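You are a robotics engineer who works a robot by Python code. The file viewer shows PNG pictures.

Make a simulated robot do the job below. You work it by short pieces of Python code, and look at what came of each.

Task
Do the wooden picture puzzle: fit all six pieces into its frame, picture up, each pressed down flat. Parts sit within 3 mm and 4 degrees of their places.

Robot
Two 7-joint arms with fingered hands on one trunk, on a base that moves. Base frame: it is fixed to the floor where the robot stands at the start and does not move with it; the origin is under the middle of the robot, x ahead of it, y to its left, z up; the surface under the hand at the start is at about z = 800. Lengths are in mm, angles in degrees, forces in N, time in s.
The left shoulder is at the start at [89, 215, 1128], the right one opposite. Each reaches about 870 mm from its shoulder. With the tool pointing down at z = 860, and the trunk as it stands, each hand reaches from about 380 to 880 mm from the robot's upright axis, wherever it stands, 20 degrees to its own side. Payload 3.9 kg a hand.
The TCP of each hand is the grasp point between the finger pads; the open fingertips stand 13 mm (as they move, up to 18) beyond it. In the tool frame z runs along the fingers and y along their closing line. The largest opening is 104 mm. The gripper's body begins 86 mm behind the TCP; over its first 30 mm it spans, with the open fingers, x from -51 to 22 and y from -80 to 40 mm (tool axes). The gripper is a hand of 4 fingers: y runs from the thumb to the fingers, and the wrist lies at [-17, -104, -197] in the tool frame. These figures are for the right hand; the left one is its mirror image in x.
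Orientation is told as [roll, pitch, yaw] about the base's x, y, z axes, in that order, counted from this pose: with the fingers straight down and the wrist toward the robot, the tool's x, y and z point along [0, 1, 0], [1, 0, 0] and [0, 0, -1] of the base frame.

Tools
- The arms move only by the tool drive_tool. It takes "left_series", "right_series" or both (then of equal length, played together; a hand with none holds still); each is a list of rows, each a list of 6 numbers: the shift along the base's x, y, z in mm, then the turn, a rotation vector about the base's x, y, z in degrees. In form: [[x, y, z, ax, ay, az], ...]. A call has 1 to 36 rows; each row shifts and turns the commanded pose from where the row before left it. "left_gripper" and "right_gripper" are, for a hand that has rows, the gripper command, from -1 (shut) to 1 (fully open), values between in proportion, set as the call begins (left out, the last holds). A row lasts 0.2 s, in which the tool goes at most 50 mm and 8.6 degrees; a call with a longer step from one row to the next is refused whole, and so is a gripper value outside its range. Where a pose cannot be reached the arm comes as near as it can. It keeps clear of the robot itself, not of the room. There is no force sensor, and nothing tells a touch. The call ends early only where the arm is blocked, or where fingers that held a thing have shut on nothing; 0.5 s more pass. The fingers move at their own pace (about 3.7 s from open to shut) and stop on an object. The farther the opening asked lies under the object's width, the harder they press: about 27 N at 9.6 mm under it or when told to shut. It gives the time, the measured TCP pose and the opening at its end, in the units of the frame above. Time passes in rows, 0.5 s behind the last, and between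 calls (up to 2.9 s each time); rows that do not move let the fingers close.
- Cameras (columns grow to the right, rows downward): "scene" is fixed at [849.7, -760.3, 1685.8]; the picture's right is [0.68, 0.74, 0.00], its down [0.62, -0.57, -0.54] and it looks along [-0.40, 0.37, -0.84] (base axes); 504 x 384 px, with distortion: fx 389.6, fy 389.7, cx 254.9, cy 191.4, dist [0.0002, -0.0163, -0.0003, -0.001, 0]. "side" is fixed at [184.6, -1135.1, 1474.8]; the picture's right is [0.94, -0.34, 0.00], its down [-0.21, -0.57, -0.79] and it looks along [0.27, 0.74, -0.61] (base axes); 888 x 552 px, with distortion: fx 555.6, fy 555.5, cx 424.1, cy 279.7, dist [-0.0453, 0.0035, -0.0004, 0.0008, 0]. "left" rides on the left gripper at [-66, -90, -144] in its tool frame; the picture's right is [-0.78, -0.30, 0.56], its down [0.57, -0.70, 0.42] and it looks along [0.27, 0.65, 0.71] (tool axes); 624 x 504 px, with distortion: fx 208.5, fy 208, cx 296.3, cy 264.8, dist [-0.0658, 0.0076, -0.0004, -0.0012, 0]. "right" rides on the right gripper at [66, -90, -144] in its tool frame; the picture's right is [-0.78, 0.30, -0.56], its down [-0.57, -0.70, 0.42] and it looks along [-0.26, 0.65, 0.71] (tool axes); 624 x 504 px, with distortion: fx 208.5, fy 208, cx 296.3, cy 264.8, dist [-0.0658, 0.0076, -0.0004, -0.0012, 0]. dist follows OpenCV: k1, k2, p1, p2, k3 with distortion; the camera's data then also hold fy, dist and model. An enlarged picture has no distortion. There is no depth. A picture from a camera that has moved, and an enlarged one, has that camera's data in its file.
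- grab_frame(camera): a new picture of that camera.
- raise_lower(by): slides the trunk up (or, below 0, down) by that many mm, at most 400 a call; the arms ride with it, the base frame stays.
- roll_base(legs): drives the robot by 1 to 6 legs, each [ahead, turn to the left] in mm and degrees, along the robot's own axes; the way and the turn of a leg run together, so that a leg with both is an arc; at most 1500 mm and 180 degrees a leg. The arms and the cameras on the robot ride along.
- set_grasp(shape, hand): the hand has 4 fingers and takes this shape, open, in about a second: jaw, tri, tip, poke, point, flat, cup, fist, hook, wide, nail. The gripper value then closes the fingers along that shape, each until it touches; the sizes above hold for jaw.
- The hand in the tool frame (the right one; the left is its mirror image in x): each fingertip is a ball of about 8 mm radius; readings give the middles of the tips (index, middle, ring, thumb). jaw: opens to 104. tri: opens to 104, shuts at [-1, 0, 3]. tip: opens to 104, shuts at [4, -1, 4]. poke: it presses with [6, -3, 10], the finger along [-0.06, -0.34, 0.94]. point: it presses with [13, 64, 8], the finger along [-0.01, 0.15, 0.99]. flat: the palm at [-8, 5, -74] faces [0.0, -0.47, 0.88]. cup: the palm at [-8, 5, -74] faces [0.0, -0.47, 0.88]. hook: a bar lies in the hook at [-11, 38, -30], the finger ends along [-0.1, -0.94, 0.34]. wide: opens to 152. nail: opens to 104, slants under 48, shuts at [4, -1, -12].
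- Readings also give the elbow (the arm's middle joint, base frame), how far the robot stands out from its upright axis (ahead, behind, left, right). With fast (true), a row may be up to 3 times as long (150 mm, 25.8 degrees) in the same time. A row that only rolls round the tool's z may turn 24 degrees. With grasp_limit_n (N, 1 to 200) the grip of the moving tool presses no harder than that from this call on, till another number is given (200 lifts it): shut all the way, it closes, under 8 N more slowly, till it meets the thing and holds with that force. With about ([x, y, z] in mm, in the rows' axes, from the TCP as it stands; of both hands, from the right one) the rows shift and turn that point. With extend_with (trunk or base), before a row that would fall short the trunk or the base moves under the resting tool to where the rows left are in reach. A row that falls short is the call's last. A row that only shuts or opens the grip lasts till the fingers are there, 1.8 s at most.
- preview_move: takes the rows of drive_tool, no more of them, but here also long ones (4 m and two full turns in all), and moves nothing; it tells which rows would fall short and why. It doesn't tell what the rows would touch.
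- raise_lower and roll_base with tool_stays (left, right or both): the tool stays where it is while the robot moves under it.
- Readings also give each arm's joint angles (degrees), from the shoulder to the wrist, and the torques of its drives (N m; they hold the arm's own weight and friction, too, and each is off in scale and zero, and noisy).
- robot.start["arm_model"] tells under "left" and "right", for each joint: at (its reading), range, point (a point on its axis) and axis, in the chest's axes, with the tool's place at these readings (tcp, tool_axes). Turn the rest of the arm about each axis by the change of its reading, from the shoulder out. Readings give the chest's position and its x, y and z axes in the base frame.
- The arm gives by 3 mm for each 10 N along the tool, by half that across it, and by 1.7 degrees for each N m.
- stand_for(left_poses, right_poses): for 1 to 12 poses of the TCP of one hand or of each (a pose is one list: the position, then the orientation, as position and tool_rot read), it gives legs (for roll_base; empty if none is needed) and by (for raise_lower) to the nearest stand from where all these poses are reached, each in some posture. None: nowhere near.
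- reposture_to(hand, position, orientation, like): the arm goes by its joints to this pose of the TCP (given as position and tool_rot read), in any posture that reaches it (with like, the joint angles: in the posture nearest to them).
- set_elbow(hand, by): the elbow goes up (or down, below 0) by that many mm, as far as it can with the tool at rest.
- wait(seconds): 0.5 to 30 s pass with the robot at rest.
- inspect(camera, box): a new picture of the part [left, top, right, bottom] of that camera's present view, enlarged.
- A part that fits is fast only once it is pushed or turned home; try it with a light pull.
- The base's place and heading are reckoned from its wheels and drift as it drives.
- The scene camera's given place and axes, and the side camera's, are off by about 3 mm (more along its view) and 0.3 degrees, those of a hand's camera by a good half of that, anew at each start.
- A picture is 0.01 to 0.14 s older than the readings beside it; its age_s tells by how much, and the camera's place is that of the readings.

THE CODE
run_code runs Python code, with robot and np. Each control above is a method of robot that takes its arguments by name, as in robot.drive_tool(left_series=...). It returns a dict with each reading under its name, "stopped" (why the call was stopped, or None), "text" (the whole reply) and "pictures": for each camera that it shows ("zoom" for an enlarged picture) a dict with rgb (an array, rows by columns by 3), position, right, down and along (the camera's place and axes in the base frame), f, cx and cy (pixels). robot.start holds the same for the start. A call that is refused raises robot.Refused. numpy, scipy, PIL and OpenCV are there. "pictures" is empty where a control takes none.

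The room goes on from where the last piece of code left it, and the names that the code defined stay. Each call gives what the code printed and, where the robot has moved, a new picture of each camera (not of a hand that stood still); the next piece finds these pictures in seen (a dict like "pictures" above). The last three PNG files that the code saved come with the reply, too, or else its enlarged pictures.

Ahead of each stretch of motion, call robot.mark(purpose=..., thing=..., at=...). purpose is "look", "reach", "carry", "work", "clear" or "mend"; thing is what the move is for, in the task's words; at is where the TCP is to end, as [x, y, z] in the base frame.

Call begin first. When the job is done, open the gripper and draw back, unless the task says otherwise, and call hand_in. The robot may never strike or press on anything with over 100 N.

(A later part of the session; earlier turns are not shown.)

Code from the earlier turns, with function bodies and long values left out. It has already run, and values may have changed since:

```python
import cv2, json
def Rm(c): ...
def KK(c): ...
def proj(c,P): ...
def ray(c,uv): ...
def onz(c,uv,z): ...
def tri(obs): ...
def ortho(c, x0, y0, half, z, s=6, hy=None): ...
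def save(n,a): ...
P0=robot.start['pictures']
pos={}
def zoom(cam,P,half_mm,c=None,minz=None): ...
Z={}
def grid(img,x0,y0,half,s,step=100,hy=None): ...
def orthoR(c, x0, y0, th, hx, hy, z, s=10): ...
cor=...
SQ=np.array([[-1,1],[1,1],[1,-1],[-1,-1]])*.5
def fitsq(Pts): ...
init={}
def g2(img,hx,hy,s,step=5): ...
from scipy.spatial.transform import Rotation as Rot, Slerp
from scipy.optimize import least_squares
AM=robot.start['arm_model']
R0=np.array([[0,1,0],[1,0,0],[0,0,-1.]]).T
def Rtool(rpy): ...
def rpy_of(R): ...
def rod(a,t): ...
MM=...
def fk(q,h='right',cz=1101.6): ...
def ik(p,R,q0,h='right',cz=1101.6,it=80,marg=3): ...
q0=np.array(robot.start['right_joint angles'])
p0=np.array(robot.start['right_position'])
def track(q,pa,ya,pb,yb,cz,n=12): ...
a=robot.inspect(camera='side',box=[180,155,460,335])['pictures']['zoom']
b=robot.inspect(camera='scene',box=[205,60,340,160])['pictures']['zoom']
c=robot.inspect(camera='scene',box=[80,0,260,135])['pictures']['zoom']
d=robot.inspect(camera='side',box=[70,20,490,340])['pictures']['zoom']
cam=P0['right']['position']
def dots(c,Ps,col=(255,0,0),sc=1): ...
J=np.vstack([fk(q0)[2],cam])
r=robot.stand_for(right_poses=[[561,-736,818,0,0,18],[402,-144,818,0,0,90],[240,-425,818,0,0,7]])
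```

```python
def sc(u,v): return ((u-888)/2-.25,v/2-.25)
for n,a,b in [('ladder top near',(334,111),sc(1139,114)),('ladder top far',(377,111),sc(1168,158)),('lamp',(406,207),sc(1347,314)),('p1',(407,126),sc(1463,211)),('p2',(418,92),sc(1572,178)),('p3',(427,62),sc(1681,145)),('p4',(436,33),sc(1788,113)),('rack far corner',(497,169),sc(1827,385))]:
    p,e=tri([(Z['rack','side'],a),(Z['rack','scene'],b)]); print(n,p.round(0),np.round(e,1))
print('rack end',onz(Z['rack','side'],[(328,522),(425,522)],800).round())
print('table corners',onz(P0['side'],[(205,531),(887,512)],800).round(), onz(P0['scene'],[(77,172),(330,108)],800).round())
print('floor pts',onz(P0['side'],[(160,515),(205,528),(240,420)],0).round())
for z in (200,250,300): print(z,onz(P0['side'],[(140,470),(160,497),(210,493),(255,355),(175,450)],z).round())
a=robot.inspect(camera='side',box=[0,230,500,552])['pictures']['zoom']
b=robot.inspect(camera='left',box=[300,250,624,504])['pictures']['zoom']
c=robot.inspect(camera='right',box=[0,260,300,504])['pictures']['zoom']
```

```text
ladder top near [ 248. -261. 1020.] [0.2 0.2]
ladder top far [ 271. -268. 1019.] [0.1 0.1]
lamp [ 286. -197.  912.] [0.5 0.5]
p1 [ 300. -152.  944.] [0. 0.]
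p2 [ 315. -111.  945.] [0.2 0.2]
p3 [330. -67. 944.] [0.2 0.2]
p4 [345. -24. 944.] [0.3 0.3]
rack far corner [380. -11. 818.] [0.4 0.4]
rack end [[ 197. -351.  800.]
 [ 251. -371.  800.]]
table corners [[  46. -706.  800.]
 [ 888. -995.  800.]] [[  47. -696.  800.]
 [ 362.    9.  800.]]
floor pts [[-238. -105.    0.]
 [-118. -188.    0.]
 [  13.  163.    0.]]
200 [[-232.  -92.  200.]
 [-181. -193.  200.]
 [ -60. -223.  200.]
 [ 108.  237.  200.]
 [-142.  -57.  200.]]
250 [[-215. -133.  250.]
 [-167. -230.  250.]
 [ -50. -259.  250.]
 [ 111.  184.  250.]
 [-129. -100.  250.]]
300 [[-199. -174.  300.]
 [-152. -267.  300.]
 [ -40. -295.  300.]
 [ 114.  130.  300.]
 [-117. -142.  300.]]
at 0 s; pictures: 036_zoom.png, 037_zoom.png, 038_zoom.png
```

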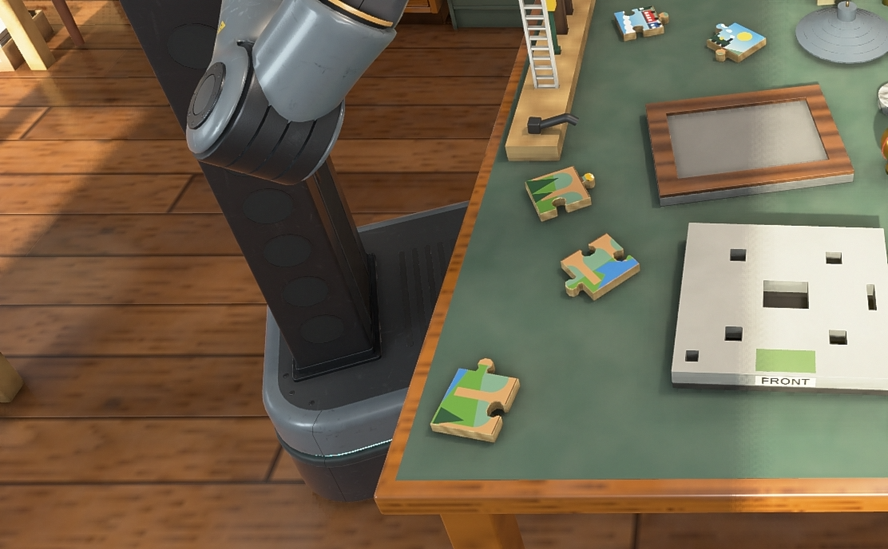

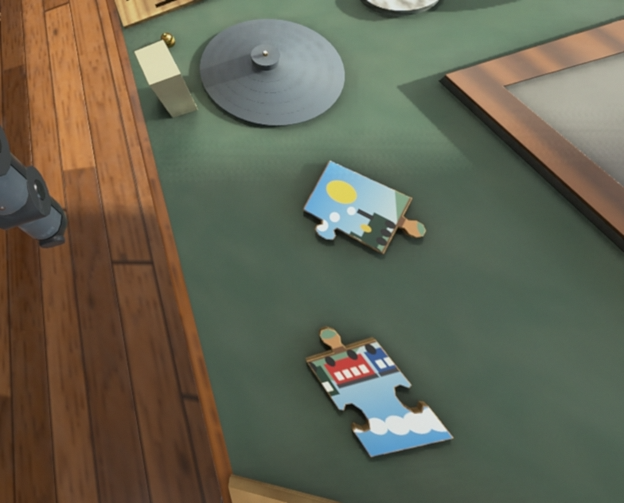

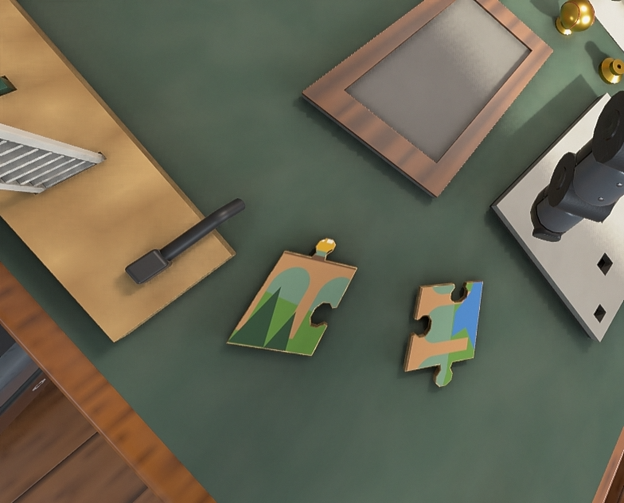

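```python
def seg_pts(a,b,n): return np.linspace(np.array(a,float),np.array(b,float),n)
OB=[];ON=[]
def addob(n,P,r):
    for p in np.atleast_2d(P): OB.append(np.r_[p,r]); ON.append(n)
addob('ladder',seg_pts([248,-261,820],[248,-261,1020],15),3); addob('ladder',seg_pts([271,-268,820],[271,-268,1020],15),3)
addob('lamp',seg_pts([286,-197,820],[286,-197,905],6),10)
for p in [(300,-152),(315,-111),(330,-67),(345,-24)]: addob('post',seg_pts([*p,820],[*p,936],8),10)
addob('tower',seg_pts([665,-167,800],[665,-167,915],8),22)
addob('spool',seg_pts([650,-755,800],[650,-755,890],8),26)
addob('ball',[[593,-511,837]],23); addob('knob',[[571,-607,812]],20); addob('cone',[[650,-260,790]],65)
for s in np.linspace(0,1,8): addob('sign',seg_pts(np.array([665,-487,800])+s*np.array([280,-102,0]),np.array([613,-627,1064])+s*np.array([280,-102,0]),16),4)
addob('spout',seg_pts([235,-330,835],[288,-345,845],5),8)
OB=np.array(OB)
def segd(a,b,P):
    d=b-a; t=np.clip((P-a)@d/max(d@d,1e-9),0,1); return np.linalg.norm(P-a-t[:,None]*d,axis=1)
HC=[('wrist',[-17,-104,-197],[-17,-104,-197],62),('flange',[-17,-90,-178],[-17,-66,-146],44),('palm',[-14,-40,-112],[-14,15,-88],38),('cam',[66,-92,-148],[72,-110,-168],16),('thumb',[0,-42,-85],[0,-45,-30],18),('thumbtip',[0,-45,-30],[0,-42,3],10),('fing',[-14,40,-70],[-14,45,-40],35),('ftip',[10,42,3],[-11,42,3],10)]
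def hand_clear(p,R):
    best=(1e9,'','')
    for n,a,b,r in HC:
        d=segd(p+R@np.array(a,float),p+R@np.array(b,float),OB[:,:3])-OB[:,3]-r; i=d.argmin()
        if d[i]<best[0]: best=(round(d[i]),n,ON[i])
    return best
def arm_clear(q,cz):
    tp,R,pts,ax=fk(q,cz=cz); best=(1e9,'','')
    for n,a,b,r in [('upper',pts[1],pts[3],58),('elbow',pts[3],pts[4],62),('fore',pts[4],pts[5],48)]:
        d=segd(a,b,OB[:,:3])-OB[:,3]-r; i=d.argmin()
        if d[i]<best[0]: best=(round(d[i]),n,ON[i])
    return best
rng=np.random.default_rng(0)
def sols(p,R,cz,n=40):
    rg=MM['right']['rg']; S=[]
    for i in range(n):
        qs=np.array([rng.uniform(-50,110),rng.uniform(0,110),rng.uniform(-90,90),rng.uniform(40,130),rng.uniform(-120,120),rng.uniform(-100,-20),rng.uniform(-150,150)])
        q,e=ik(p,R,qs,cz=cz,it=50)
        if e<.5: S.append(q)
    return S
FC=np.array([454.,-416.]); 
def cell(i,j,th=-8): t=np.radians(th); return FC+np.array([[np.cos(t),-np.sin(t)],[np.sin(t),np.cos(t)]])@[54*i,27*j]
keys=[('F pick',pos['F'][:2],818,-72),('F place',cell(1,-1),830,-8),('B pick',pos['B'][:2],818,118),('B place',cell(-1,-1),830,-8),('C pick',pos['C'][:2],818,97),('C place',cell(1,1),830,-8),('E pick',pos['E'][:2],818,59),('E place',cell(-1,1),830,-8),('D pick',pos['D'][:2],818,-68),('D place',cell(0,1),830,82),('A pick',pos['A'][:2],818,90),('A place',cell(0,-1),830,172),('A pick180',pos['A'][:2],818,180),('A pick0',pos['A'][:2],818,0)]
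import time; t0=time.time()
for n,xy,z,yaw in keys:
    p=np.r_[xy,z]; R=Rtool([0,0,yaw]); print(n,hand_clear(p,R))
    for dz in [0,130,260]:
        cz=1101.6+dz; S=sols(p,R,cz,20)
        if not S: print('   ',dz,'none'); continue
        S.sort(key=lambda q:fk(q,cz=cz)[2][3][2])
        print('   ',dz,' | '.join(f"{q.round().astype(int).tolist()} el{fk(q,cz=cz)[2][3].round().astype(int).tolist()} {arm_clear(q,cz)[0]}" for q in [S[0],S[len(S)//2],S[-1]]))
print(time.time()-t0)
```

```text
F pick (19, 'cam', 'sign')
    0 [40, 40, 29, 44, -12, -69, 39] el[271, -395, 969] 22 | [30, 66, -21, 54, 36, -67, 64] el[205, -468, 1015] 61 | [50, 82, -73, 59, 65, -53, 78] el[206, -484, 1098] 61
    130 [43, 47, -22, 15, 26, -44, 57] el[281, -396, 1116] 61 | [43, 47, -22, 15, 26, -44, 57] el[281, -396, 1116] 61 | [42, 59, -64, 31, 58, -43, 72] el[251, -434, 1132] 61
    260 none
F place (12, 'fing', 'ball')
    0 [12, 11, 28, 116, 14, -95, -11] el[162, -285, 832] -34 | [-3, 39, 15, 118, 35, -82, 13] el[83, -408, 879] 53 | [-30, 132, -16, 113, 15, -6, 116] el[141, -451, 1263] 146
    130 [-2, 16, 17, 105, 20, -70, -5] el[87, -310, 955] 33 | [-11, 57, -8, 107, 35, -49, 31] el[50, -462, 1070] 136 | [98, 83, -144, 95, -145, 10, -87] el[227, -462, 1325] 172
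    260 [3, 4, 25, 84, 15, -54, -21] el[115, -254, 1076] -7 | [-6, 30, -3, 85, 25, -42, 9] el[69, -367, 1110] 87 | [16, 72, -67, 82, 2, -16, 92] el[140, -485, 1258] 163
B pick (50, 'thumbtip', 'cone')
    0 [29, 40, -11, 97, 88, -112, -78] el[238, -388, 926] 28 | [40, 61, -36, 97, 109, -92, -81] el[244, -446, 1018] 58 | [112, -6, 144, 97, 80, 97, 0] el[350, -96, 1178] 107
    130 [24, 28, -12, 84, 70, -107, -94] el[220, -342, 1010] 3 | [76, -18, 107, 64, -59, -106, -155] el[334, -102, 1139] 124 | [89, 52, -144, 73, 1, 57, 37] el[338, -367, 1267] 131
    260 [30, 7, 8, 52, 36, -101, -120] el[247, -246, 1128] 26 | [34, 34, -42, 58, 88, -81, -108] el[257, -349, 1172] 83 | [68, 35, -144, 47, 11, 59, 29] el[340, -326, 1275] 132
B place (66, 'cam', 'ladder')
    0 [3, -2, 35, 135, 13, -103, -21] el[112, -227, 814] -2 | [-52, 75, 39, 118, -108, 46, -163] el[-42, -493, 1087] 120 | [-9, 144, -32, 122, -121, 0, -101] el[118, -406, 1321] 119
    130 [-16, 2, 23, 123, 19, -74, -15] el[12, -243, 947] 59 | [-40, 77, -5, 122, 20, -32, 60] el[-16, -497, 1183] 120 | [97, 106, -142, 115, -157, 18, -93] el[118, -497, 1320] 120
    260 [-9, -10, 33, 103, 16, -59, -34] el[51, -188, 1074] 30 | [56, -18, 115, 99, -7, -69, -90] el[289, -127, 1182] 37 | [4, 83, -50, 97, -160, 19, -106] el[101, -506, 1307] 120
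C pick (4, 'fing', 'spout')
    0 [-35, 46, 41, 128, 103, -112, -86] el[-64, -432, 948] 151 | [-54, 66, 44, 127, 116, -91, -93] el[-76, -475, 1063] 157 | [18, 133, -58, 124, 161, -59, -128] el[59, -449, 1283] 134
    130 [-28, 30, 27, 117, 76, -112, -101] el[-47, -370, 1009] 176 | [73, 7, 130, 97, -77, -104, 163] el[360, -221, 1139] 63 | [-32, 111, -17, 112, 148, -48, -125] el[88, -499, 1313] 193
    260 [-14, 10, 31, 94, 45, -112, -125] el[22, -286, 1082] 106 | [63, 14, 142, 75, -75, -89, 169] el[334, -264, 1225] 106 | [32, 88, -91, 94, 148, -42, -135] el[145, -503, 1341] 193
C place (49, 'fing', 'ball')
    0 [7, 14, 16, 120, 15, -93, 2] el[135, -300, 829] -30 | [-9, 71, -2, 124, 44, -63, 43] el[69, -495, 1003] 112 | [-38, 136, 3, 103, -79, 12, -143] el[166, -436, 1268] 131
    130 [1, 2, 18, 108, 7, -73, -9] el[106, -242, 944] -27 | [-7, 57, -1, 98, -134, 51, -163] el[71, -464, 1072] 118 | [62, 91, -97, 100, -129, 24, -117] el[182, -492, 1271] 136
    260 [0, 3, 16, 88, 9, -52, -11] el[97, -244, 1073] -11 | [-1, 52, -33, 89, 15, -34, 51] el[91, -440, 1171] 103 | [49, 72, -93, 82, -153, 20, -95] el[227, -468, 1314] 136
E pick (252, 'fing', 'spout')
    0 [-41, 48, 62, 89, 99, -112, -95] el[-85, -440, 979] 153 | [90, 77, 142, 65, -118, -97, -169] el[219, -471, 1175] 109 | [117, 88, 125, 82, 44, 84, -1] el[159, -477, 1230] 134
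    130 [-23, 37, 57, 77, 74, -112, -109] el[-28, -413, 1034] 201 | [43, 51, 135, 54, -62, -112, -167] el[222, -446, 1117] 128 | [-1, 104, -96, 70, 24, 70, 12] el[66, -510, 1272] 218
    260 [0, 38, 71, 39, 37, -103, -137] el[82, -422, 1151] 201 | [18, 51, 136, 19, -39, -96, -153] el[127, -458, 1202] 229 | [-11, 72, -36, 36, 152, -74, -139] el[54, -491, 1253] 295
E place (25, 'cam', 'ladder')
    0 [-4, -2, 21, 140, 9, -99, -11] el[77, -223, 811] 5 | [-63, 86, 31, 141, 37, -44, 63] el[-14, -501, 1134] 68 | [0, 137, -49, 136, -12, -15, 137] el[89, -435, 1298] 68
    130 [-12, -13, 22, 127, 6, -76, -21] el[38, -167, 948] -1 | [-31, 40, -1, 128, 19, -56, 28] el[-50, -401, 1034] 65 | [-18, 98, -36, 125, -1, -31, 100] el[67, -512, 1252] 68
    260 [-16, -9, 37, 99, -152, 53, 135] el[16, -193, 1077] 31 | [-23, 9, 4, 106, 12, -47, -1] el[-24, -268, 1090] 43 | [24, 83, -91, 100, -29, -29, 131] el[139, -500, 1309] 68
D pick (122, 'cam', 'ladder')
    0 [2, -12, 50, 138, -18, -93, 8] el[98, -184, 815] 24 | [-60, 48, 51, 131, -139, 76, -117] el[-141, -421, 1032] 141 | [134, 47, 129, 131, -39, -31, -122] el[269, -325, 1329] 132
    130 [-14, -17, 41, 124, -15, -68, 20] el[25, -156, 952] 73 | [-57, 57, 6, 126, 5, -61, 101] el[-115, -442, 1160] 141 | [-59, 137, -27, 124, -5, -40, -169] el[181, -451, 1361] 141
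    260 [-20, -12, 35, 101, -18, -47, 34] el[-2, -176, 1083] 89 | [-38, 22, 5, 101, -13, -51, 77] el[-95, -320, 1139] 138 | [-15, 87, -61, 104, -5, -49, 152] el[47, -509, 1319] 141
D place (109, 'fing', 'cone')
    0 [9, 41, 19, 105, 82, -112, -65] el[140, -418, 898] 66 | [35, 100, -48, 103, 136, -63, -81] el[132, -503, 1153] 122 | [-52, 144, -3, 92, 19, 58, 43] el[208, -418, 1256] 139
    130 [9, 23, 21, 93, 59, -110, -85] el[146, -343, 978] 49 | [68, -3, 104, 76, -45, -111, -145] el[348, -183, 1117] 80 | [61, 86, -111, 81, -17, 50, 56] el[196, -488, 1251] 142
    260 [9, 32, 4, 71, 68, -87, -95] el[144, -373, 1124] 91 | [12, 53, -25, 73, 97, -68, -93] el[151, -442, 1189] 143 | [64, 62, -141, 66, 25, 47, 28] el[277, -433, 1318] 142
A pick (42, 'cam', 'ladder')
    0 [5, 17, -5, 133, 61, -112, -46] el[126, -304, 828] -47 | [14, 64, -22, 135, 89, -72, -37] el[150, -473, 978] 29 | [-62, 140, 50, 124, 147, -29, -67] el[216, -420, 1242] 67
    130 [-5, 7, -8, 119, 45, -102, -68] el[75, -255, 943] -31 | [11, 58, -38, 122, 77, -61, -48] el[141, -456, 1074] 22 | [56, 76, -90, 124, 95, -30, -45] el[233, -469, 1217] 66
    260 [-5, 8, -11, 97, 43, -85, -81] el[73, -256, 1073] -25 | [11, 47, -47, 102, 73, -52, -61] el[143, -415, 1157] 24 | [84, 34, -144, 82, -137, -25, -149] el[368, -297, 1351] 98
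A place (77, 'thumb', 'ball')
    0 [80, -4, 103, 69, -102, -111, 133] el[364, -158, 1040] 33 | [52, 81, -59, 91, 109, -112, -148] el[215, -480, 1106] 93 | [101, 6, 139, 71, -132, -93, 142] el[377, -172, 1144] 73
    130 [57, -3, 82, 56, -73, -112, 144] el[325, -192, 1076] 44 | [32, 61, -41, 79, 85, -112, -154] el[216, -452, 1122] 114 | [92, 15, 144, 75, 45, 78, -47] el[381, -226, 1242] 114
    260 [39, 13, 34, 30, -16, -106, 168] el[283, -277, 1163] 60 | [54, 11, 103, 22, -85, -93, 161] el[319, -267, 1202] 111 | [56, 48, -101, 49, 116, -82, -169] el[303, -383, 1265] 114
A pick180 (1, 'fing', 'post')
    0 [49, 52, -50, 114, 108, -112, -106] el[288, -403, 1010] 24 | [49, 52, -50, 114, 108, -112, -106] el[288, -403, 1010] 24 | [52, 53, -53, 114, 109, -110, -106] el[292, -406, 1022] 27
    130 [34, 39, -50, 103, 83, -112, -117] el[252, -368, 1051] -3 | [34, 39, -50, 103, 83, -112, -117] el[253, -368, 1052] -2 | [54, 49, -75, 103, 100, -93, -118] el[303, -386, 1140] 69
    260 [22, 18, -41, 77, 52, -111, -137] el[207, -283, 1110] 0 | [31, 28, -57, 80, 70, -101, -131] el[244, -321, 1146] 29 | [75, 26, -136, 62, -34, 62, 18] el[364, -268, 1295] 121
A pick0 (-7, 'flange', 'post')
    0 [-16, -3, -31, 141, -22, -93, 14] el[16, -193, 817] 4 | [-21, -18, -31, 139, -31, -88, 0] el[4, -114, 839] 8 | [-22, -20, -31, 139, -31, -88, -1] el[4, -106, 843] 8
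    130 [-25, 8, -31, 127, -20, -68, 25] el[-34, -241, 960] 19 | [-34, -20, -25, 125, -26, -62, -1] el[-42, -104, 988] 20 | [38, 69, -92, 133, -2, -67, 102] el[205, -468, 1145] -27
    260 [-22, 13, -32, 104, -23, -47, 39] el[-22, -266, 1089] 21 | [-30, -14, -18, 103, -23, -42, 7] el[-35, -135, 1103] 21 | [3, 46, -65, 106, -18, -54, 84] el[100, -412, 1144] -18
5.113442897796631
at 0 s; pictures: none, as the robot has not moved
```

```python
H=26.6
TAB=[(0,4.75),(3.5,3.6),(7.2,6.3),(11,5.9),(13.6,2.5)]; SOC=[(0,5.5),(-2.6,4.6),(-6.0,7.2),(-10.5,6.8),(-13.6,2.8)]
FEAT={'F':{'R':('t',5.6),'B':('s',-2.8)},'A':{'L':('s',5.6),'R':('s',7.5),'B':('t',-.2)},'B':{'L':('t',7.5),'B':('t',4.1)},'C':{'T':('t',-2.8),'R':('s',-4.0)},'D':{'T':('s',-.2),'L':('t',-4.0),'R':('s',-6.4)},'E':{'T':('s',4.1),'L':('t',-6.4)}}
SIDES={'B':((0,-1),(1,0)),'R':((1,0),(0,1)),'T':((0,1),(-1,0)),'L':((-1,0),(0,-1))}
def outline(k):
    out=[]
    for s,(n,t) in SIDES.items():
        n=np.array(n,float);t=np.array(t,float); out.append(n*H-t*H)
        if s in FEAT[k]:
            ty,o=FEAT[k][s]; pr=TAB if ty=='t' else SOC; c=np.abs(t)*o
            out+=[n*(H+d)+c-t*w for d,w in pr]+[n*(H+d)+c+t*w for d,w in pr[::-1]]
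    return np.array(out)
def R2(th): t=np.radians(th); return np.array([[np.cos(t),-np.sin(t)],[np.sin(t),np.cos(t)]])
def pmask(k,s,half=45,er=1.5):
    m=np.zeros((int(2*half*s),)*2,np.uint8); o=outline(k)
    cv2.fillPoly(m,[np.round(np.c_[(o[:,0]+half)*s-.5,(half-o[:,1])*s-.5]).astype(np.int32)],1)
    return (cv2.distanceTransform(m,cv2.DIST_L2,5)>er*s)
from scipy.ndimage import map_coordinates, gaussian_filter
def samp(img,uv): return np.stack([map_coordinates(img[...,i],[uv[:,1],uv[:,0]],order=1,mode='nearest') for i in range(3)],1)
def align(T,I,mask,s,half=45):
    # affine warp of template coords into image I (both top views), colour gain free
    rr,cc=np.nonzero(mask[::2,::2]); rr=rr*2;cc=cc*2; U=np.c_[(cc+.5)/s-half,half-(rr+.5)/s]; x=np.zeros(6)
    for sg in (2.0,.8,.35):
        Tb=gaussian_filter(T.astype(float),(sg*s,sg*s,0))[rr,cc]; Ib=gaussian_filter(I.astype(float),(sg*s,sg*s,0))
        A=np.c_[Tb,Tb**2/255,np.ones(len(U)),U]; Pi=np.linalg.pinv(A)
        def f(x):
            W=U+U@x[:4].reshape(2,2).T/25+x[4:]; v=samp(Ib,np.c_[(W[:,0]+half)*s-.5,(half-W[:,1])*s-.5]); return (v-A@(Pi@v)).ravel()
        r=least_squares(lambda y:f(y-10),x+10,diff_step=2e-3,loss='soft_l1',f_scale=8,max_nfev=20); x=r.x-10
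    return x,np.sqrt(np.mean(r.fun**2))
Q4=np.array([[-18,18],[18,18],[18,-18],[-18,-18.]]); obs=[]
for k in 'ABCDEF':
    ref=init[k,'side']; T=orthoR(Z[k,'side'],*ref,45,45,810,5)
    for cam in ['side','scene','right','left']:
        if (k,cam) not in Z: continue
        g=init[k,'scene'] if cam=='scene' else ref
        x,e=align(T,orthoR(Z[k,cam],*g,45,45,810,5),pmask(k,5,er=2),5)
        W=(Q4+Q4@x[:4].reshape(2,2).T/25+x[4:])@R2(g[2]).T+g[:2]
        uv=proj(Z[k,cam],np.c_[W,np.full(4,810)]); print(k,cam,x.round(2),round(e,1))
        for i in range(4): obs.append((cam,Z[k,cam],(k,i),uv[i]))
```

```text
A side [0. 0. 0. 0. 0. 0.] 0.0
A scene [ 0.04 -0.14  0.03  0.04  0.12  0.24] 2.8
A right [-0.13 -0.07  0.   -0.12 -5.08  0.23] 3.2
A left [-0.12 -0.09  0.01 -0.08 -5.2  -0.75] 2.9
B side [0. 0. 0. 0. 0. 0.] 0.0
B scene [ 0.02  0.02 -0.01  0.08 -0.1   0.05] 1.9
B right [-0.14 -0.05  0.05 -0.08  3.37 -2.45] 1.7
B left [-0.18 -0.05  0.05 -0.08  3.9  -1.51] 2.1
C side [0. 0. 0. 0. 0. 0.] 0.0
C scene [-0.11  0.56  0.06  0.04  0.19 -0.44] 13.4
C right [-0.12 -0.06 -0.   -0.11  3.71  0.1 ] 1.0
D side [0. 0. 0. 0. 0. 0.] 0.0
D scene [ 0.06 -0.06  0.11 -0.   -0.26 -0.02] 1.8
D right [-0.08  0.01  0.05 -0.11 -0.83 -3.08] 0.5
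E side [0. 0. 0. 0. 0. 0.] 0.0
E scene [ 0.04  0.08 -0.06 -0.07  0.4  -0.17] 1.9
F side [0. 0. 0. 0. 0. 0.] 0.0
F scene [ 0.06  0.03 -0.03  0.11 -0.25  0.3 ] 1.1
at 0 s; pictures: none, as the robot has not moved
```

```python
obs=[o for o in obs if not (o[0]=='scene' and o[2][0]=='C')]
def edge_line(img,a,b,w=4,n=12,t0=.08,t1=.92,sig=1.0):
    a=np.array(a,float);b=np.array(b,float); d=b-a; L=np.linalg.norm(d); t=d/L; nn=np.array([-t[1],t[0]]); P=[]
    ss=np.arange(-w-3,w+3.01,.25); im=img.astype(float)
    for c in np.linspace(t0,t1,n):
        al=np.linspace(-.4,.4,9)*L*(t1-t0)/n
        uv=(a+c*d)[None,None]+al[:,None,None]*t+ss[None,:,None]*nn
        pr=samp(im,uv.reshape(-1,2)).reshape(9,-1,3).mean(0)
        g=np.linalg.norm(gaussian_filter(pr,(sig*4,0),order=(1,0)),axis=1)*np.exp(-.5*(ss/w)**2*.5); g[np.abs(ss)>w]=0
        P.append(a+c*d+ss[g.argmax()]*nn)
    return np.array(P)
fc={'side':dict(o=[(111,164),(667,101),(780,377),(157,458)],i=[(178,194),(626,143),(701,342),(215,403)]),
'scene':dict(o=[(521/2,56/2),(869/2,493/2),(466/2,732/2),(137/2,257/2)],i=[(500/2,125/2),(776/2,475/2),(486/2,643/2),(223/2,270/2)]),
'right':dict(o=[((1018-1008)/1.5,461/1.5),((1539-1008)/1.5,69/1.5),((1822-1008)/1.5,326/1.5),((1456-1008)/1.5,793/1.5)],i=[((1153-1008)/1.5,453/1.5),((1543-1008)/1.5,137/1.5),((1755-1008)/1.5,326/1.5),((1448-1008)/1.5,688/1.5)])}
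for cam in fc:
    for t in 'oi':
        for i in range(4):
            if cam=='right' and t=='o' and i==3: continue
            obs.append((cam,Z['frame',cam],('fr'+t,i),np.array(fc[cam][t][i])-{'side':0,'scene':.25,'right':.17}[cam]))
def corr(c,d):
    c=dict(c); R=Rot.from_rotvec(np.radians(d[3:6])).as_matrix(); c['position']=c['position']+d[:3]
    for a in ('right','down','along'): c[a]=R@c[a]
    return c
CAMS=['scene','side','right','left']
def unpack(x):
    D={c:x[6*i:6*i+6] for i,c in enumerate(CAMS)}; PP={k:x[24+3*i:27+3*i] for i,k in enumerate('ABCDEF')}
    return D,PP,x[42],x[43],x[44:52]
def point(key,PP,zp,sc_,fr):
    k,i=key
    if k in PP: return np.r_[R2(PP[k][2])@Q4[i]*sc_+PP[k][:2],zp]
    dims=fr[4:6] if k=='fri' else fr[6:8]
    return np.r_[R2(fr[2])@(SQ[i]*dims)+fr[:2],fr[3]]
def res(x):
    D,PP,zp,sc_,fr=unpack(x); r=[]
    for cam,c,key,uv in obs: r+=list((proj(corr(c,D[cam]),point(key,PP,zp,sc_,fr))[0]-uv)/.5)
    for c in CAMS: r+=list(D[c]/(np.array([3,3,3,.3,.3,.3])*(1 if c in('scene','side') else .55)))
    return np.array(r)
x0=np.r_[np.zeros(24),np.concatenate([init[k,'side'] for k in 'ABCDEF']),810,1,454,-416,-8,816,163,109,207,153]
S=least_squares(res,x0,loss='soft_l1'); D,PP,zp,sc_,fr=unpack(S.x); sd=np.sqrt(np.diag(np.linalg.inv(S.jac.T@S.jac)))
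np.set_printoptions(suppress=True,precision=2,linewidth=160)
print(np.sqrt(np.mean(S.fun**2)));print(D);print(PP);print(zp,sc_,fr); print(sd[24:])
ZP=zp
TP={k:orthoR(corr(Z[k,'side'],D['side']),*PP[k],45,45,zp,8) for k in 'ABCDEF'}
def draw_out(img,k,s,half=45,col=(255,0,255)):
    img=img.copy(); o=outline(k)
    cv2.polylines(img,[np.round(np.c_[(o[:,0]+half)*s-.5,(half-o[:,1])*s-.5]*16).astype(np.int32)],True,col,1,cv2.LINE_AA,4); return img
save('a.png',np.vstack([np.hstack([draw_out(TP[k],k,8)[20:-20,20:-20] for k in kk]) for kk in ['FAB','CDE']]))
```

```text
0.5366815601954095
{'scene': array([-0.98, -0.37, -3.54,  0.04,  0.04,  0.14]), 'side': array([ 0.04, -2.33, -1.82, -0.01, -0.06,  0.01]), 'right': array([ 0.6 , -0.04,  0.52,  0.05,  0.06,  0.01]), 'left': array([-0.29,  0.78,  0.73,  0.06, -0.03, -0.09])}
{'A': array([ 400.59, -147.61,   89.95]), 'B': array([ 506.84, -233.62,  -62.17]), 'C': array([ 239.18, -428.45,  -83.17]), 'D': array([ 258.41, -540.6 ,   22.43]), 'E': array([ 127.93, -652.12, -121.21]), 'F': array([ 560.04, -737.89,  108.52])}
809.0747098326239 0.9990515106377256 [ 450.17 -420.25   -9.68  813.45  163.28  108.96  205.8   151.55]
[1.34 1.64 0.12 1.32 1.47 0.14 1.35 1.26 0.14 1.31 1.3  0.14 1.54 1.49 0.16 1.37 1.56 0.16 2.04 0.   1.22 1.24 0.1  2.04 0.58 0.41 0.71 0.56]
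at 0 s; pictures: none, as the robot has not moved
```

View /workdir/runs/start0/a.png

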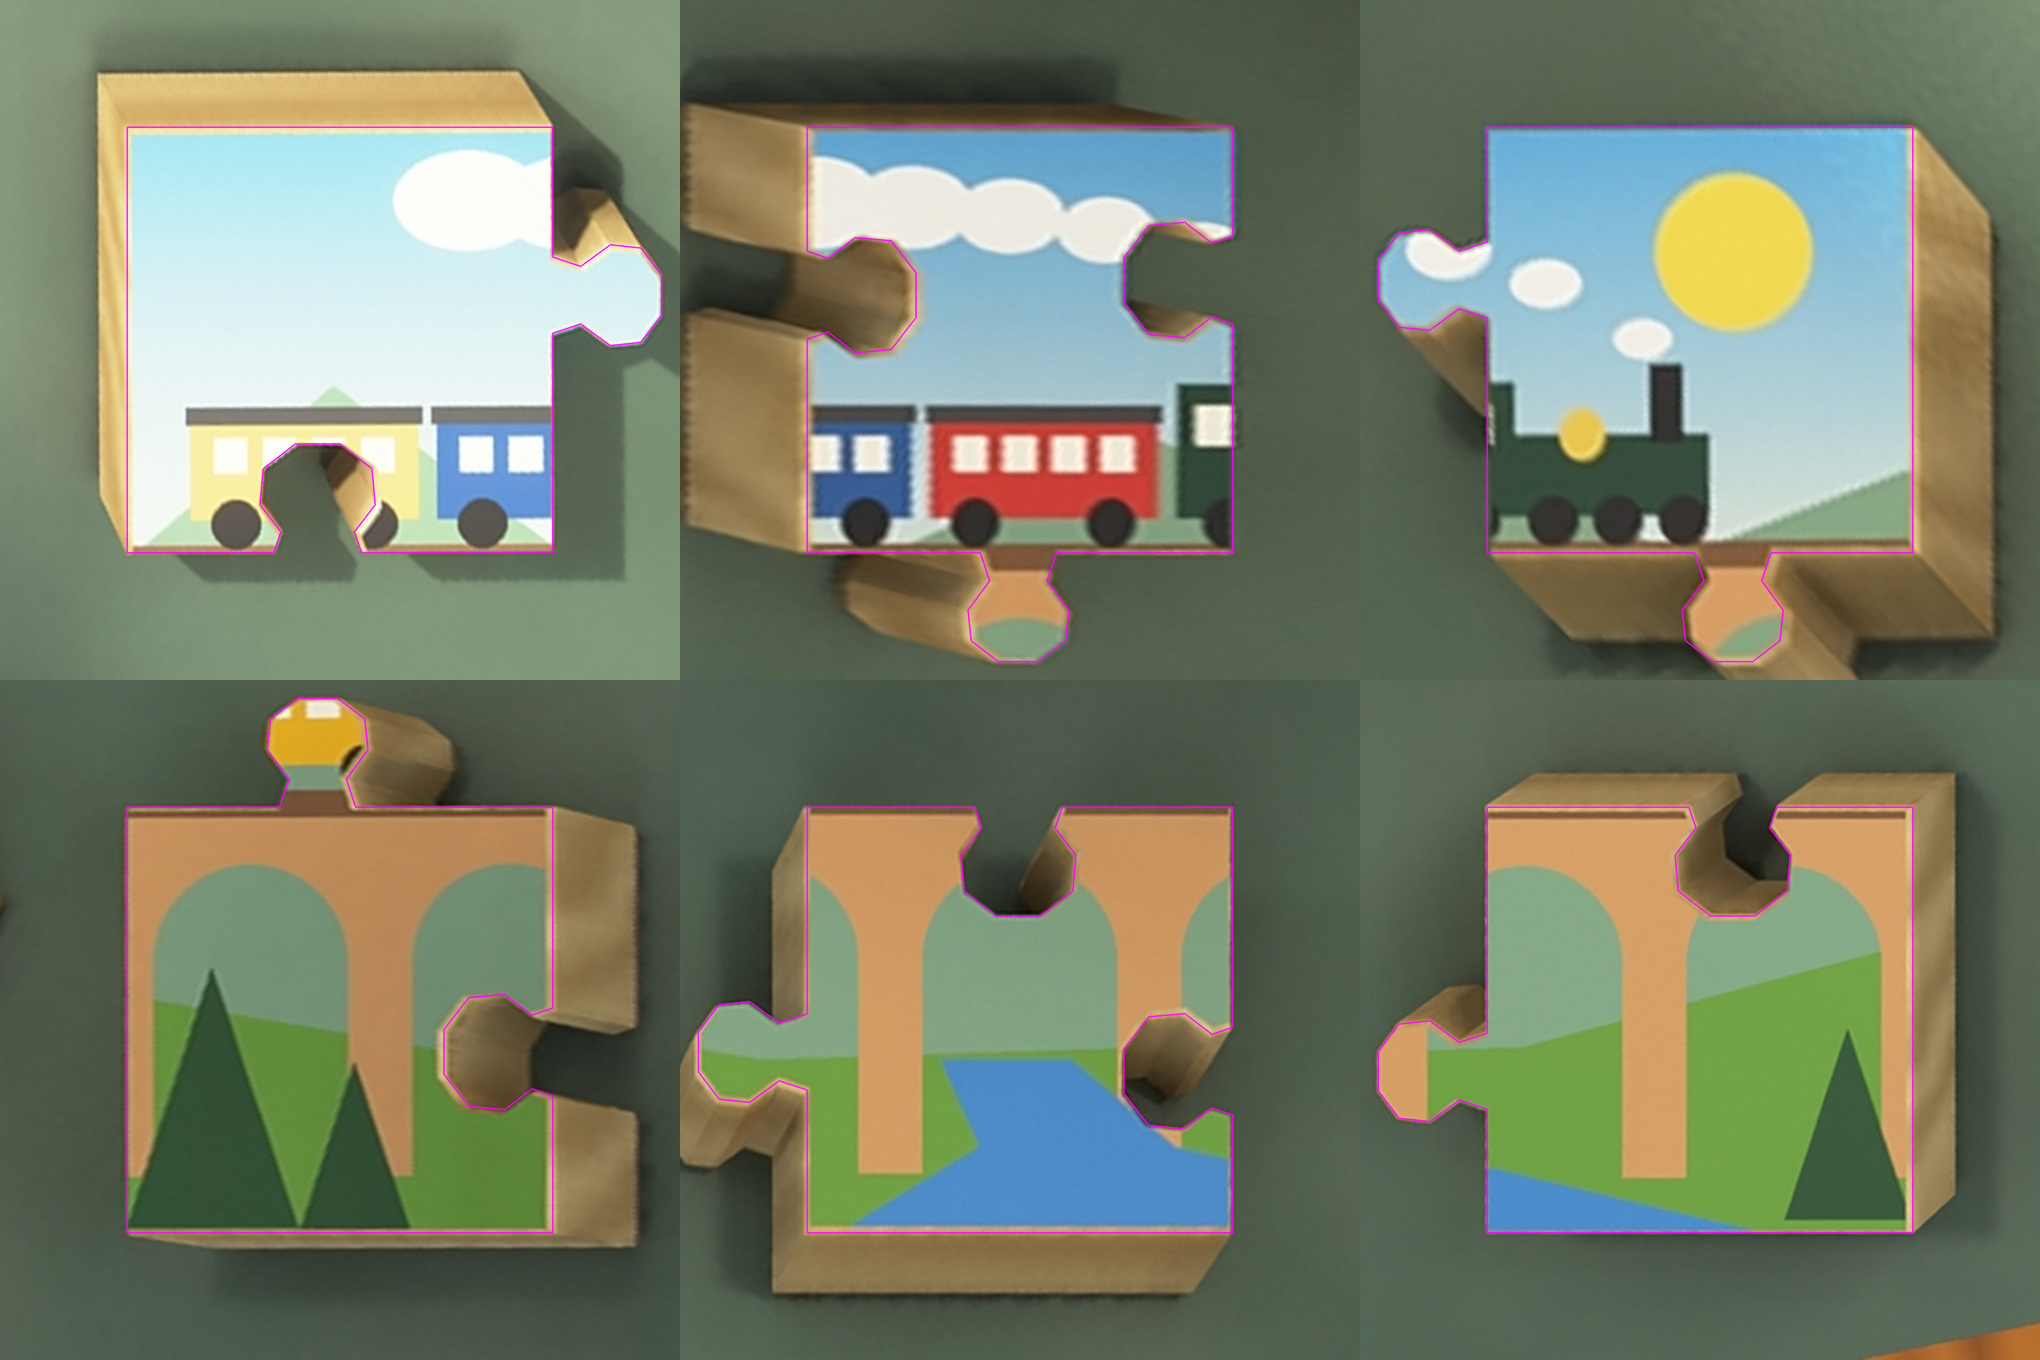

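```python
def print_edges(img,k,s,half=45,dbg=False):
    im=img.astype(float); rows=[]; ds=np.arange(-2.2,1.21,.1)
    for sd_,(n,t) in SIDES.items():
        n=np.array(n,float);t=np.array(t,float)
        for a in np.arange(-23,23.1,1.):
            if sd_ in FEAT[k] and abs((t*a)@np.abs(t)-FEAT[k][sd_][1])<8.5: continue
            W=(n[None,None]*(H+ds)[None,:,None]+t[None,None]*(a+np.linspace(-.5,.5,5))[:,None,None]).reshape(-1,2)
            pr=samp(im,np.c_[(W[:,0]+half)*s-.5,(half-W[:,1])*s-.5]).reshape(5,-1,3).mean(0)
            ci=pr[:6].mean(0)
            if np.abs(pr[:6]-ci).max()>8: continue
            g=np.linalg.norm(np.gradient(pr,axis=0),axis=1)
            idx=[i for i in range(9,len(g)-4) if g[i]>=g[i-1] and g[i]>=g[i+1] and g[i]>max(4,.35*g.max())]
            if not idx: continue
            i=idx[0]; d=ds[i]+.1*.5*(g[i-1]-g[i+1])/(g[i-1]-2*g[i]+g[i+1]-1e-9)
            orange=ci[0]>ci[1]+20 and ci[1]>ci[2]+20
            rows.append((sd_,a,d,orange))
    return rows
for k in 'ABCDEF':
    for cam in CAMS:
        if (k,cam) not in Z: continue
        rows=print_edges(orthoR(corr(Z[k,cam],D[cam]),*PP[k],45,45,zp,8),k,8); o=''
        for s_ in 'LRBT':
            v=np.array([(a,d) for q,a,d,og in rows if q==s_ and (not og or s_=='T')])
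            o+=f' {s_}:'+(f'{np.median(v[:,1]):5.2f}({len(v):2d}) sl{np.degrees(np.polyfit(v[:,0],v[:,1],1)[0]):5.2f}' if len(v)>4 else ' '*17)
        print(k,cam.ljust(6),o)
def tips_w(r,h='right'):
    return np.array(r[h+'_position'])+np.array(r[h+'_fingertips'])@Rtool(r[h+'_tool_rot']).T
def balls(c,Ps,rad=8,sc=1,im=None):
    im=cv2.resize(c['rgb'],None,fx=sc,fy=sc,interpolation=cv2.INTER_CUBIC) if im is None else im
    for P in Ps:
        v=P-c['position']; v/=np.linalg.norm(v); a=np.cross(v,[.3,.5,.1]); a/=np.linalg.norm(a); b=np.cross(v,a); t=np.linspace(0,2*np.pi,40)
        uv=(proj(c,P+rad*(np.cos(t)[:,None]*a+np.sin(t)[:,None]*b))+.5)*sc-.5
        cv2.polylines(im,[np.round(uv*16).astype(np.int32)],True,(255,0,255),1,cv2.LINE_AA,4)
    return im
tw=tips_w(robot.start)
save('a.png',np.hstack([balls(corr(Z['hand','side'],D['side']),tw)[49:],balls(corr(Z['hand','right'],D['right']),tw)[3:]]))
```

```text
A scene   L:-0.39(30) sl-0.09 R:-0.12(26) sl 0.54 B:-1.21(16) sl-0.26 T:-0.16(47) sl 0.10
A side    L:-0.60(29) sl 0.03 R:-0.18(25) sl 0.22 B:-1.05(19) sl-0.11 T:-0.48(47) sl 0.13
A right   L:-0.44(30) sl 0.10 R:-0.28(31) sl 0.42 B:-1.11(22) sl-0.16 T:-0.48(47) sl 0.11
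A left    L:-0.45(30) sl 0.11 R:-0.26(31) sl 0.72 B:-1.09(21) sl 0.00 T:-0.45(47) sl 0.25
B scene   L:-0.21(25) sl-1.12 R:-0.36(47) sl-0.81 B:-0.91( 7) sl 0.13 T: 0.33(47) sl-0.10
B side    L:-0.30(22) sl-1.09 R:-0.40(47) sl-0.43 B:-0.73( 9) sl 1.89 T:-0.19(47) sl-0.33
B right   L:-0.31(30) sl-0.78 R:-0.55(47) sl-0.69 B:-0.75( 8) sl-0.90 T:-0.04(47) sl-0.45
B left    L:-0.34(29) sl-0.81 R:-0.25(47) sl-0.39 B:-0.62(12) sl-0.56 T:-0.06(47) sl-0.40
C scene   L:                  R:-0.85(26) sl-0.14 B:-0.74(45) sl 0.95 T:-1.24(23) sl 0.76
C side    L:                  R:-0.79(26) sl-0.13 B:-0.49(47) sl 0.08 T:-1.21(30) sl-0.19
C right   L:                  R:-0.78(26) sl-0.03 B:-0.41(47) sl 0.01 T:-1.23(30) sl 0.55
D scene   L: 0.07(23) sl-0.05 R:-0.05(24) sl 1.53 B:-0.80(45) sl 0.01 T:-0.97(30) sl 0.03
D side    L:-0.39(23) sl-0.03 R:-0.28(23) sl 0.45 B:-0.81(45) sl 0.05 T:-0.95(30) sl 0.08
D right   L: 0.08(23) sl-0.82 R:-0.48(23) sl 0.07 B:-0.91(45) sl-0.06 T:-0.95(30) sl 0.01
E scene   L: 0.14(26) sl-0.61 R:                  B:-0.14(25) sl-0.29 T:                 
E side    L: 0.13(26) sl 0.01 R:                  B:-0.34(29) sl-0.39 T:-0.54(30) sl-0.03
F scene   L: 0.02(14) sl-0.50 R: 0.01(30) sl 0.19 B:-0.91(21) sl-0.25 T:-0.32(47) sl-0.31
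F side    L:-0.53(47) sl-0.21 R:-0.16(30) sl 0.34 B:-0.89(21) sl-0.28 T:-0.81(47) sl-0.26
at 0 s; pictures: a.png
```

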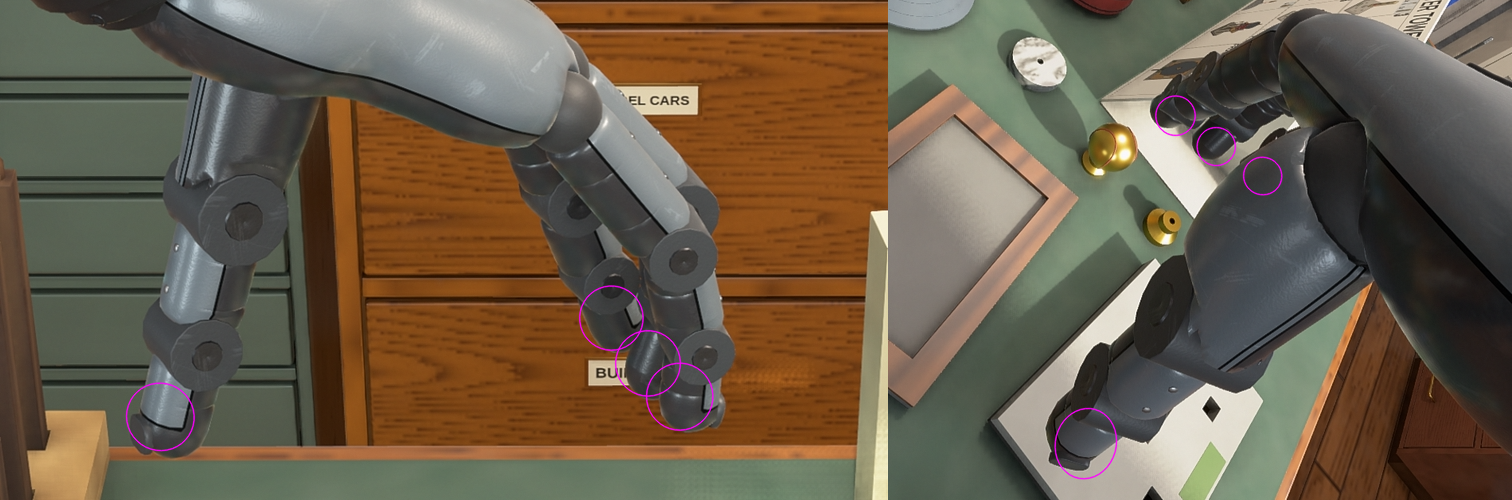

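View /workdir/runs/start0/a.png

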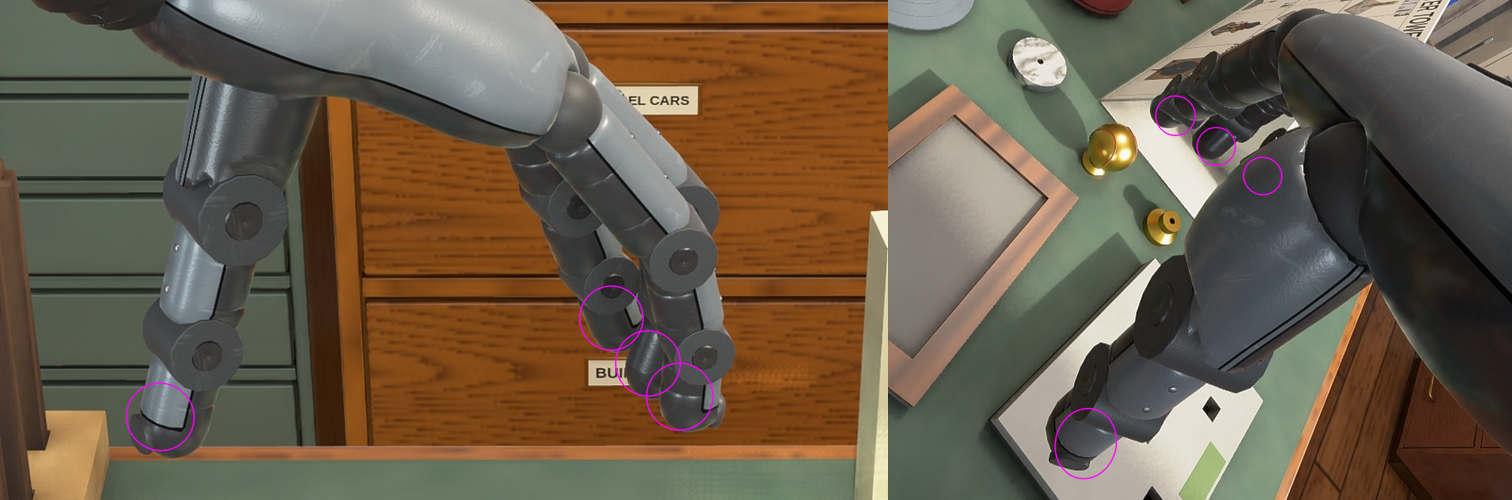

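```python
off={'A':(.1,-.1,-.15),'B':(-.04,.27,.5),'C':(-.43,.09,.03),'D':(0,.45,-.03),'E':(.42,-.08,.1),'F':(.18,-.43,.22)}
PP={k:np.r_[PP[k][:2]+R2(PP[k][2])@off[k][:2],PP[k][2]+off[k][2]] for k in PP}
best={'A':'left','B':'left','C':'right','D':'side','E':'side','F':'side'}
TP={k:orthoR(corr(Z[k,best[k]],D[best[k]]),*PP[k],45,45,zp,8) for k in 'ABCDEF'}
a=corr(zoom('side',[613,-627,1064],40),D['side']); b=corr(zoom('scene',[613,-627,1064],40),D['scene'])
save('a.png',np.hstack([dots(a,[[613,-627,1064]])[84:84+380],dots(b,[[613,-627,1064]])[:380]]))
from scipy.interpolate import PchipInterpolator, CubicSpline
CMD=dict(p=np.array(robot.start['right_position'],float),e=np.array(robot.start['right_tool_rot'],float)); LAST=robot.start; LOG=[]
def plan(wps,v=42,w=8,nmin=2,ease=True):
    W=np.array([np.r_[CMD['p'],CMD['e']]]+[np.array(x,float) for x in wps])
    d=np.maximum(np.linalg.norm(np.diff(W[:,:3],axis=0),axis=1)/v,np.linalg.norm(np.diff(W[:,3:],axis=0),axis=1)/w)+1e-6
    s=np.r_[0,np.cumsum(d)]; X=PchipInterpolator(s,W)(np.linspace(0,s[-1],400))
    d=np.maximum(np.linalg.norm(np.diff(X[:,:3],axis=0),axis=1)/v,np.linalg.norm(np.diff(X[:,3:],axis=0),axis=1)/w)+1e-9; s=np.r_[0,np.cumsum(d)]
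    n=nmin
    while True:
        i=np.arange(n); sp=np.minimum(1,np.minimum((i+1)/2.5,(n-i)/3.5)) if ease else np.ones(n)
        if sp.sum()>=s[-1]: break
        n+=1
    t=np.r_[0,np.cumsum(sp)]/sp.sum()*s[-1]; Y=np.stack([np.interp(t,s,X[:,j]) for j in range(6)],1)
    rows=[np.r_[b[:3]-a[:3],np.degrees(Rot.from_matrix(Rtool(b[3:])@Rtool(a[3:]).T).as_rotvec())].tolist() for a,b in zip(Y[:-1],Y[1:])]
    return rows,Y
def check(wps,**k):
    rows,Y=plan(wps,**k); q=np.array(LAST['right_joint angles']); cz=LAST['chest position'][2]; hc=[];ac=[];es=[]
    for y in Y[1:]:
        q,e=ik(y[:3],Rtool(y[3:]),q,cz=cz); hc.append(hand_clear(y[:3],Rtool(y[3:]))); ac.append(arm_clear(q,cz)); es.append(e)
    print(len(rows),'rows; hand',min(hc),'arm',min(ac),'ik',round(max(es),1),'q',q.round(),'elbow',fk(q,cz=cz)[2][3].round())
    print(robot.preview_move(right_series=rows)['text'])
def report(r):
    global LAST; LAST=r; LOG.append((np.r_[CMD['p'],CMD['e']],{k:v for k,v in r.items() if k!='pictures'}))
    print('t',r['t'],'stopped',r['stopped'],'cmd',CMD['p'],CMD['e'],'| read',r['right_position'],r['right_tool_rot'],'w',r['right_grip_width'])
    print(' tips',r['right_fingertips'],'\n q',r['right_joint angles'],'elbow',r['right_elbow'],'chest',r['chest position'],arm_clear(r['right_joint angles'],r['chest position'][2]),'\n tq',r['right_joint torques'])
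    ex=[k for k in r if k not in robot.start]
    if ex: print({k:r[k] for k in ex})
def go(wps,width=None,limit=None,pre=0,post=0,**k):
    rows,Y=plan(wps,**k); kw={}
    if width is not None: kw['right_gripper']=float(np.clip(width/52-1,-1,1))
    if limit is not None: kw['grasp_limit_n']=limit
    r=robot.drive_tool(right_series=[[0]*6]*pre+rows+[[0]*6]*post,**kw); CMD['p']=Y[-1,:3].copy(); CMD['e']=Y[-1,3:].copy(); report(r); return r
def mark(p,t,at): robot.mark(purpose=p,thing=t,at=[round(float(x),1) for x in at[:3]])
gF=PP['F'][:2]+R2(PP['F'][2])@[6.8,5.6]; yF=PP['F'][2]-180; print(gF,yF)
WF=[[455,-650,960,0,0,-45],[gF[0]-12,gF[1]+2,858,0,0,yF]]
check(WF); check(WF+[[*gF,815,0,0,yF]])
```

```text
[ 552.9  -732.94] -71.26281143544281
12 rows; hand (26, 'cam', 'sign') arm (70, 'fore', 'sign') ik 0.3 q [ 24.  73. -19.  65.  42. -71.  65.] elbow [ 174. -488. 1037.]
every row is in reach
right fingertips at the last pose, as now bent (base frame): [[572.0, -783.0, 855.0], [551.0, -791.0, 854.0], [528.0, -798.0, 858.0], [522.0, -674.0, 857.0]]
13 rows; hand (24, 'cam', 'sign') arm (68, 'fore', 'sign') ik 0.3 q [ 28.  69. -24.  57.  40. -66.  66.] elbow [ 193. -476. 1022.]
every row is in reach
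right fingertips at the last pose, as now bent (base frame): [[584.0, -785.0, 812.0], [563.0, -793.0, 811.0], [540.0, -800.0, 815.0], [534.0, -676.0, 814.0]]
at 0 s; pictures: scene, side, a.png
```

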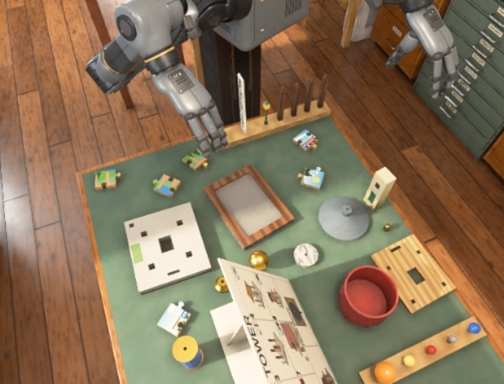

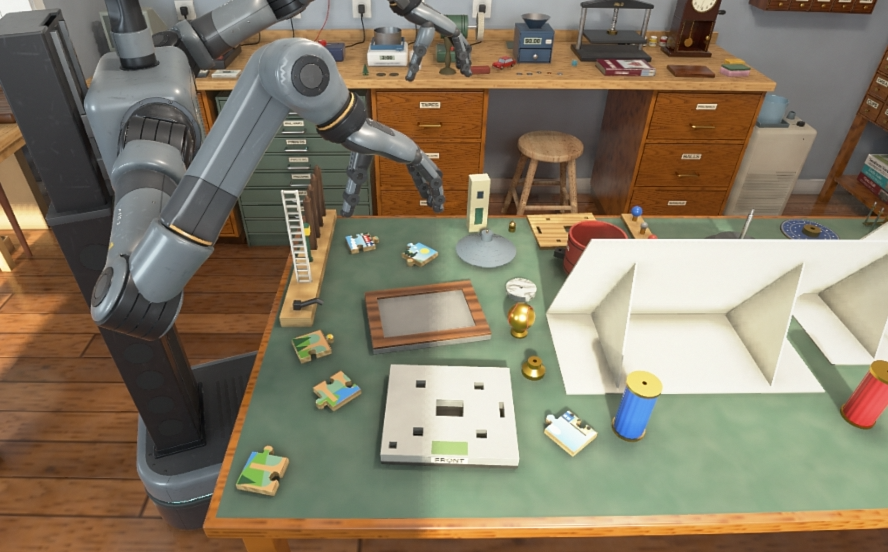

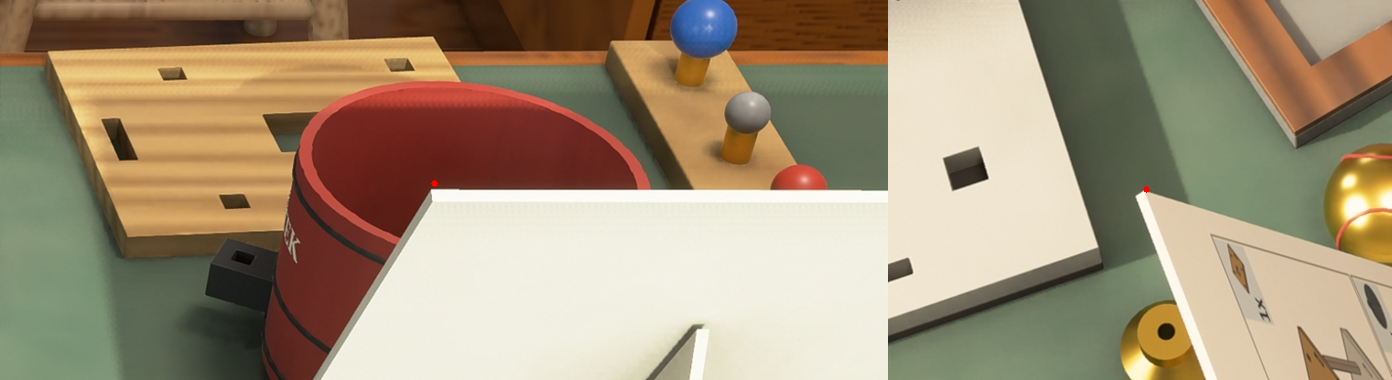

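```python
NAME={'F':'puzzle piece with the yellow carriage','A':'puzzle piece with the red carriage','B':'puzzle piece with the engine and sun','C':'puzzle piece with two firs','D':'puzzle piece with the river','E':'puzzle piece with one fir'}
mark('reach',NAME['F'],[*gF,815])
r=robot.set_grasp(shape='tri',hand='right'); report(r)
WF=[[455,-650,960,0,0,-45],[gF[0]-10,gF[1]+2,852,0,0,yF]]
r=go(WF,width=78)
```

```text
t 0.9 stopped None cmd [ 371.8 -478.4 1085.4] [ 0.   0.  -0.2] | read [371.8, -478.4, 1085.5] [0.0, 0.0, -0.2] w 103.9
 tips [[12.0, 58.8, 2.7], [-10.7, 60.2, 3.9], [-30.3, -7.2, -50.8], [-0.1, -60.2, 1.0]] 
 q [-18.9, 68.7, 61.8, 128.1, 87.3, -100.0, 16.1] elbow [24.6, -501.5, 1025.3] chest [0.1, 0.9, 1101.6] (142, 'upper', 'ladder') 
 tq [4.33, 11.52, 6.79, 0.02, -0.75, 0.73, 0.06]
t 3.8 stopped None cmd [ 542.9  -730.94  852.  ] [  0.     0.   -71.26] | read [543.2, -731.2, 850.9] [-0.1, 0.2, -70.9] w 79.0
 tips [[11.7, 46.7, 3.6], [-10.6, 46.8, 3.7], [-29.8, -6.3, -53.5], [0.2, -48.6, 2.9]] 
 q [24.4, 70.7, -16.5, 63.4, 39.4, -71.2, 63.8] elbow [179.6, -482.7, 1024.9] chest [0.3, 0.9, 1101.6] (69, 'fore', 'sign') 
 tq [12.08, 16.6, 7.94, 2.0, -1.3, 0.49, 0.13]
{"right joints allow a turn about the tool's z of": [40.0, -70.0]}
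at 4 s; pictures: scene, right, side
```

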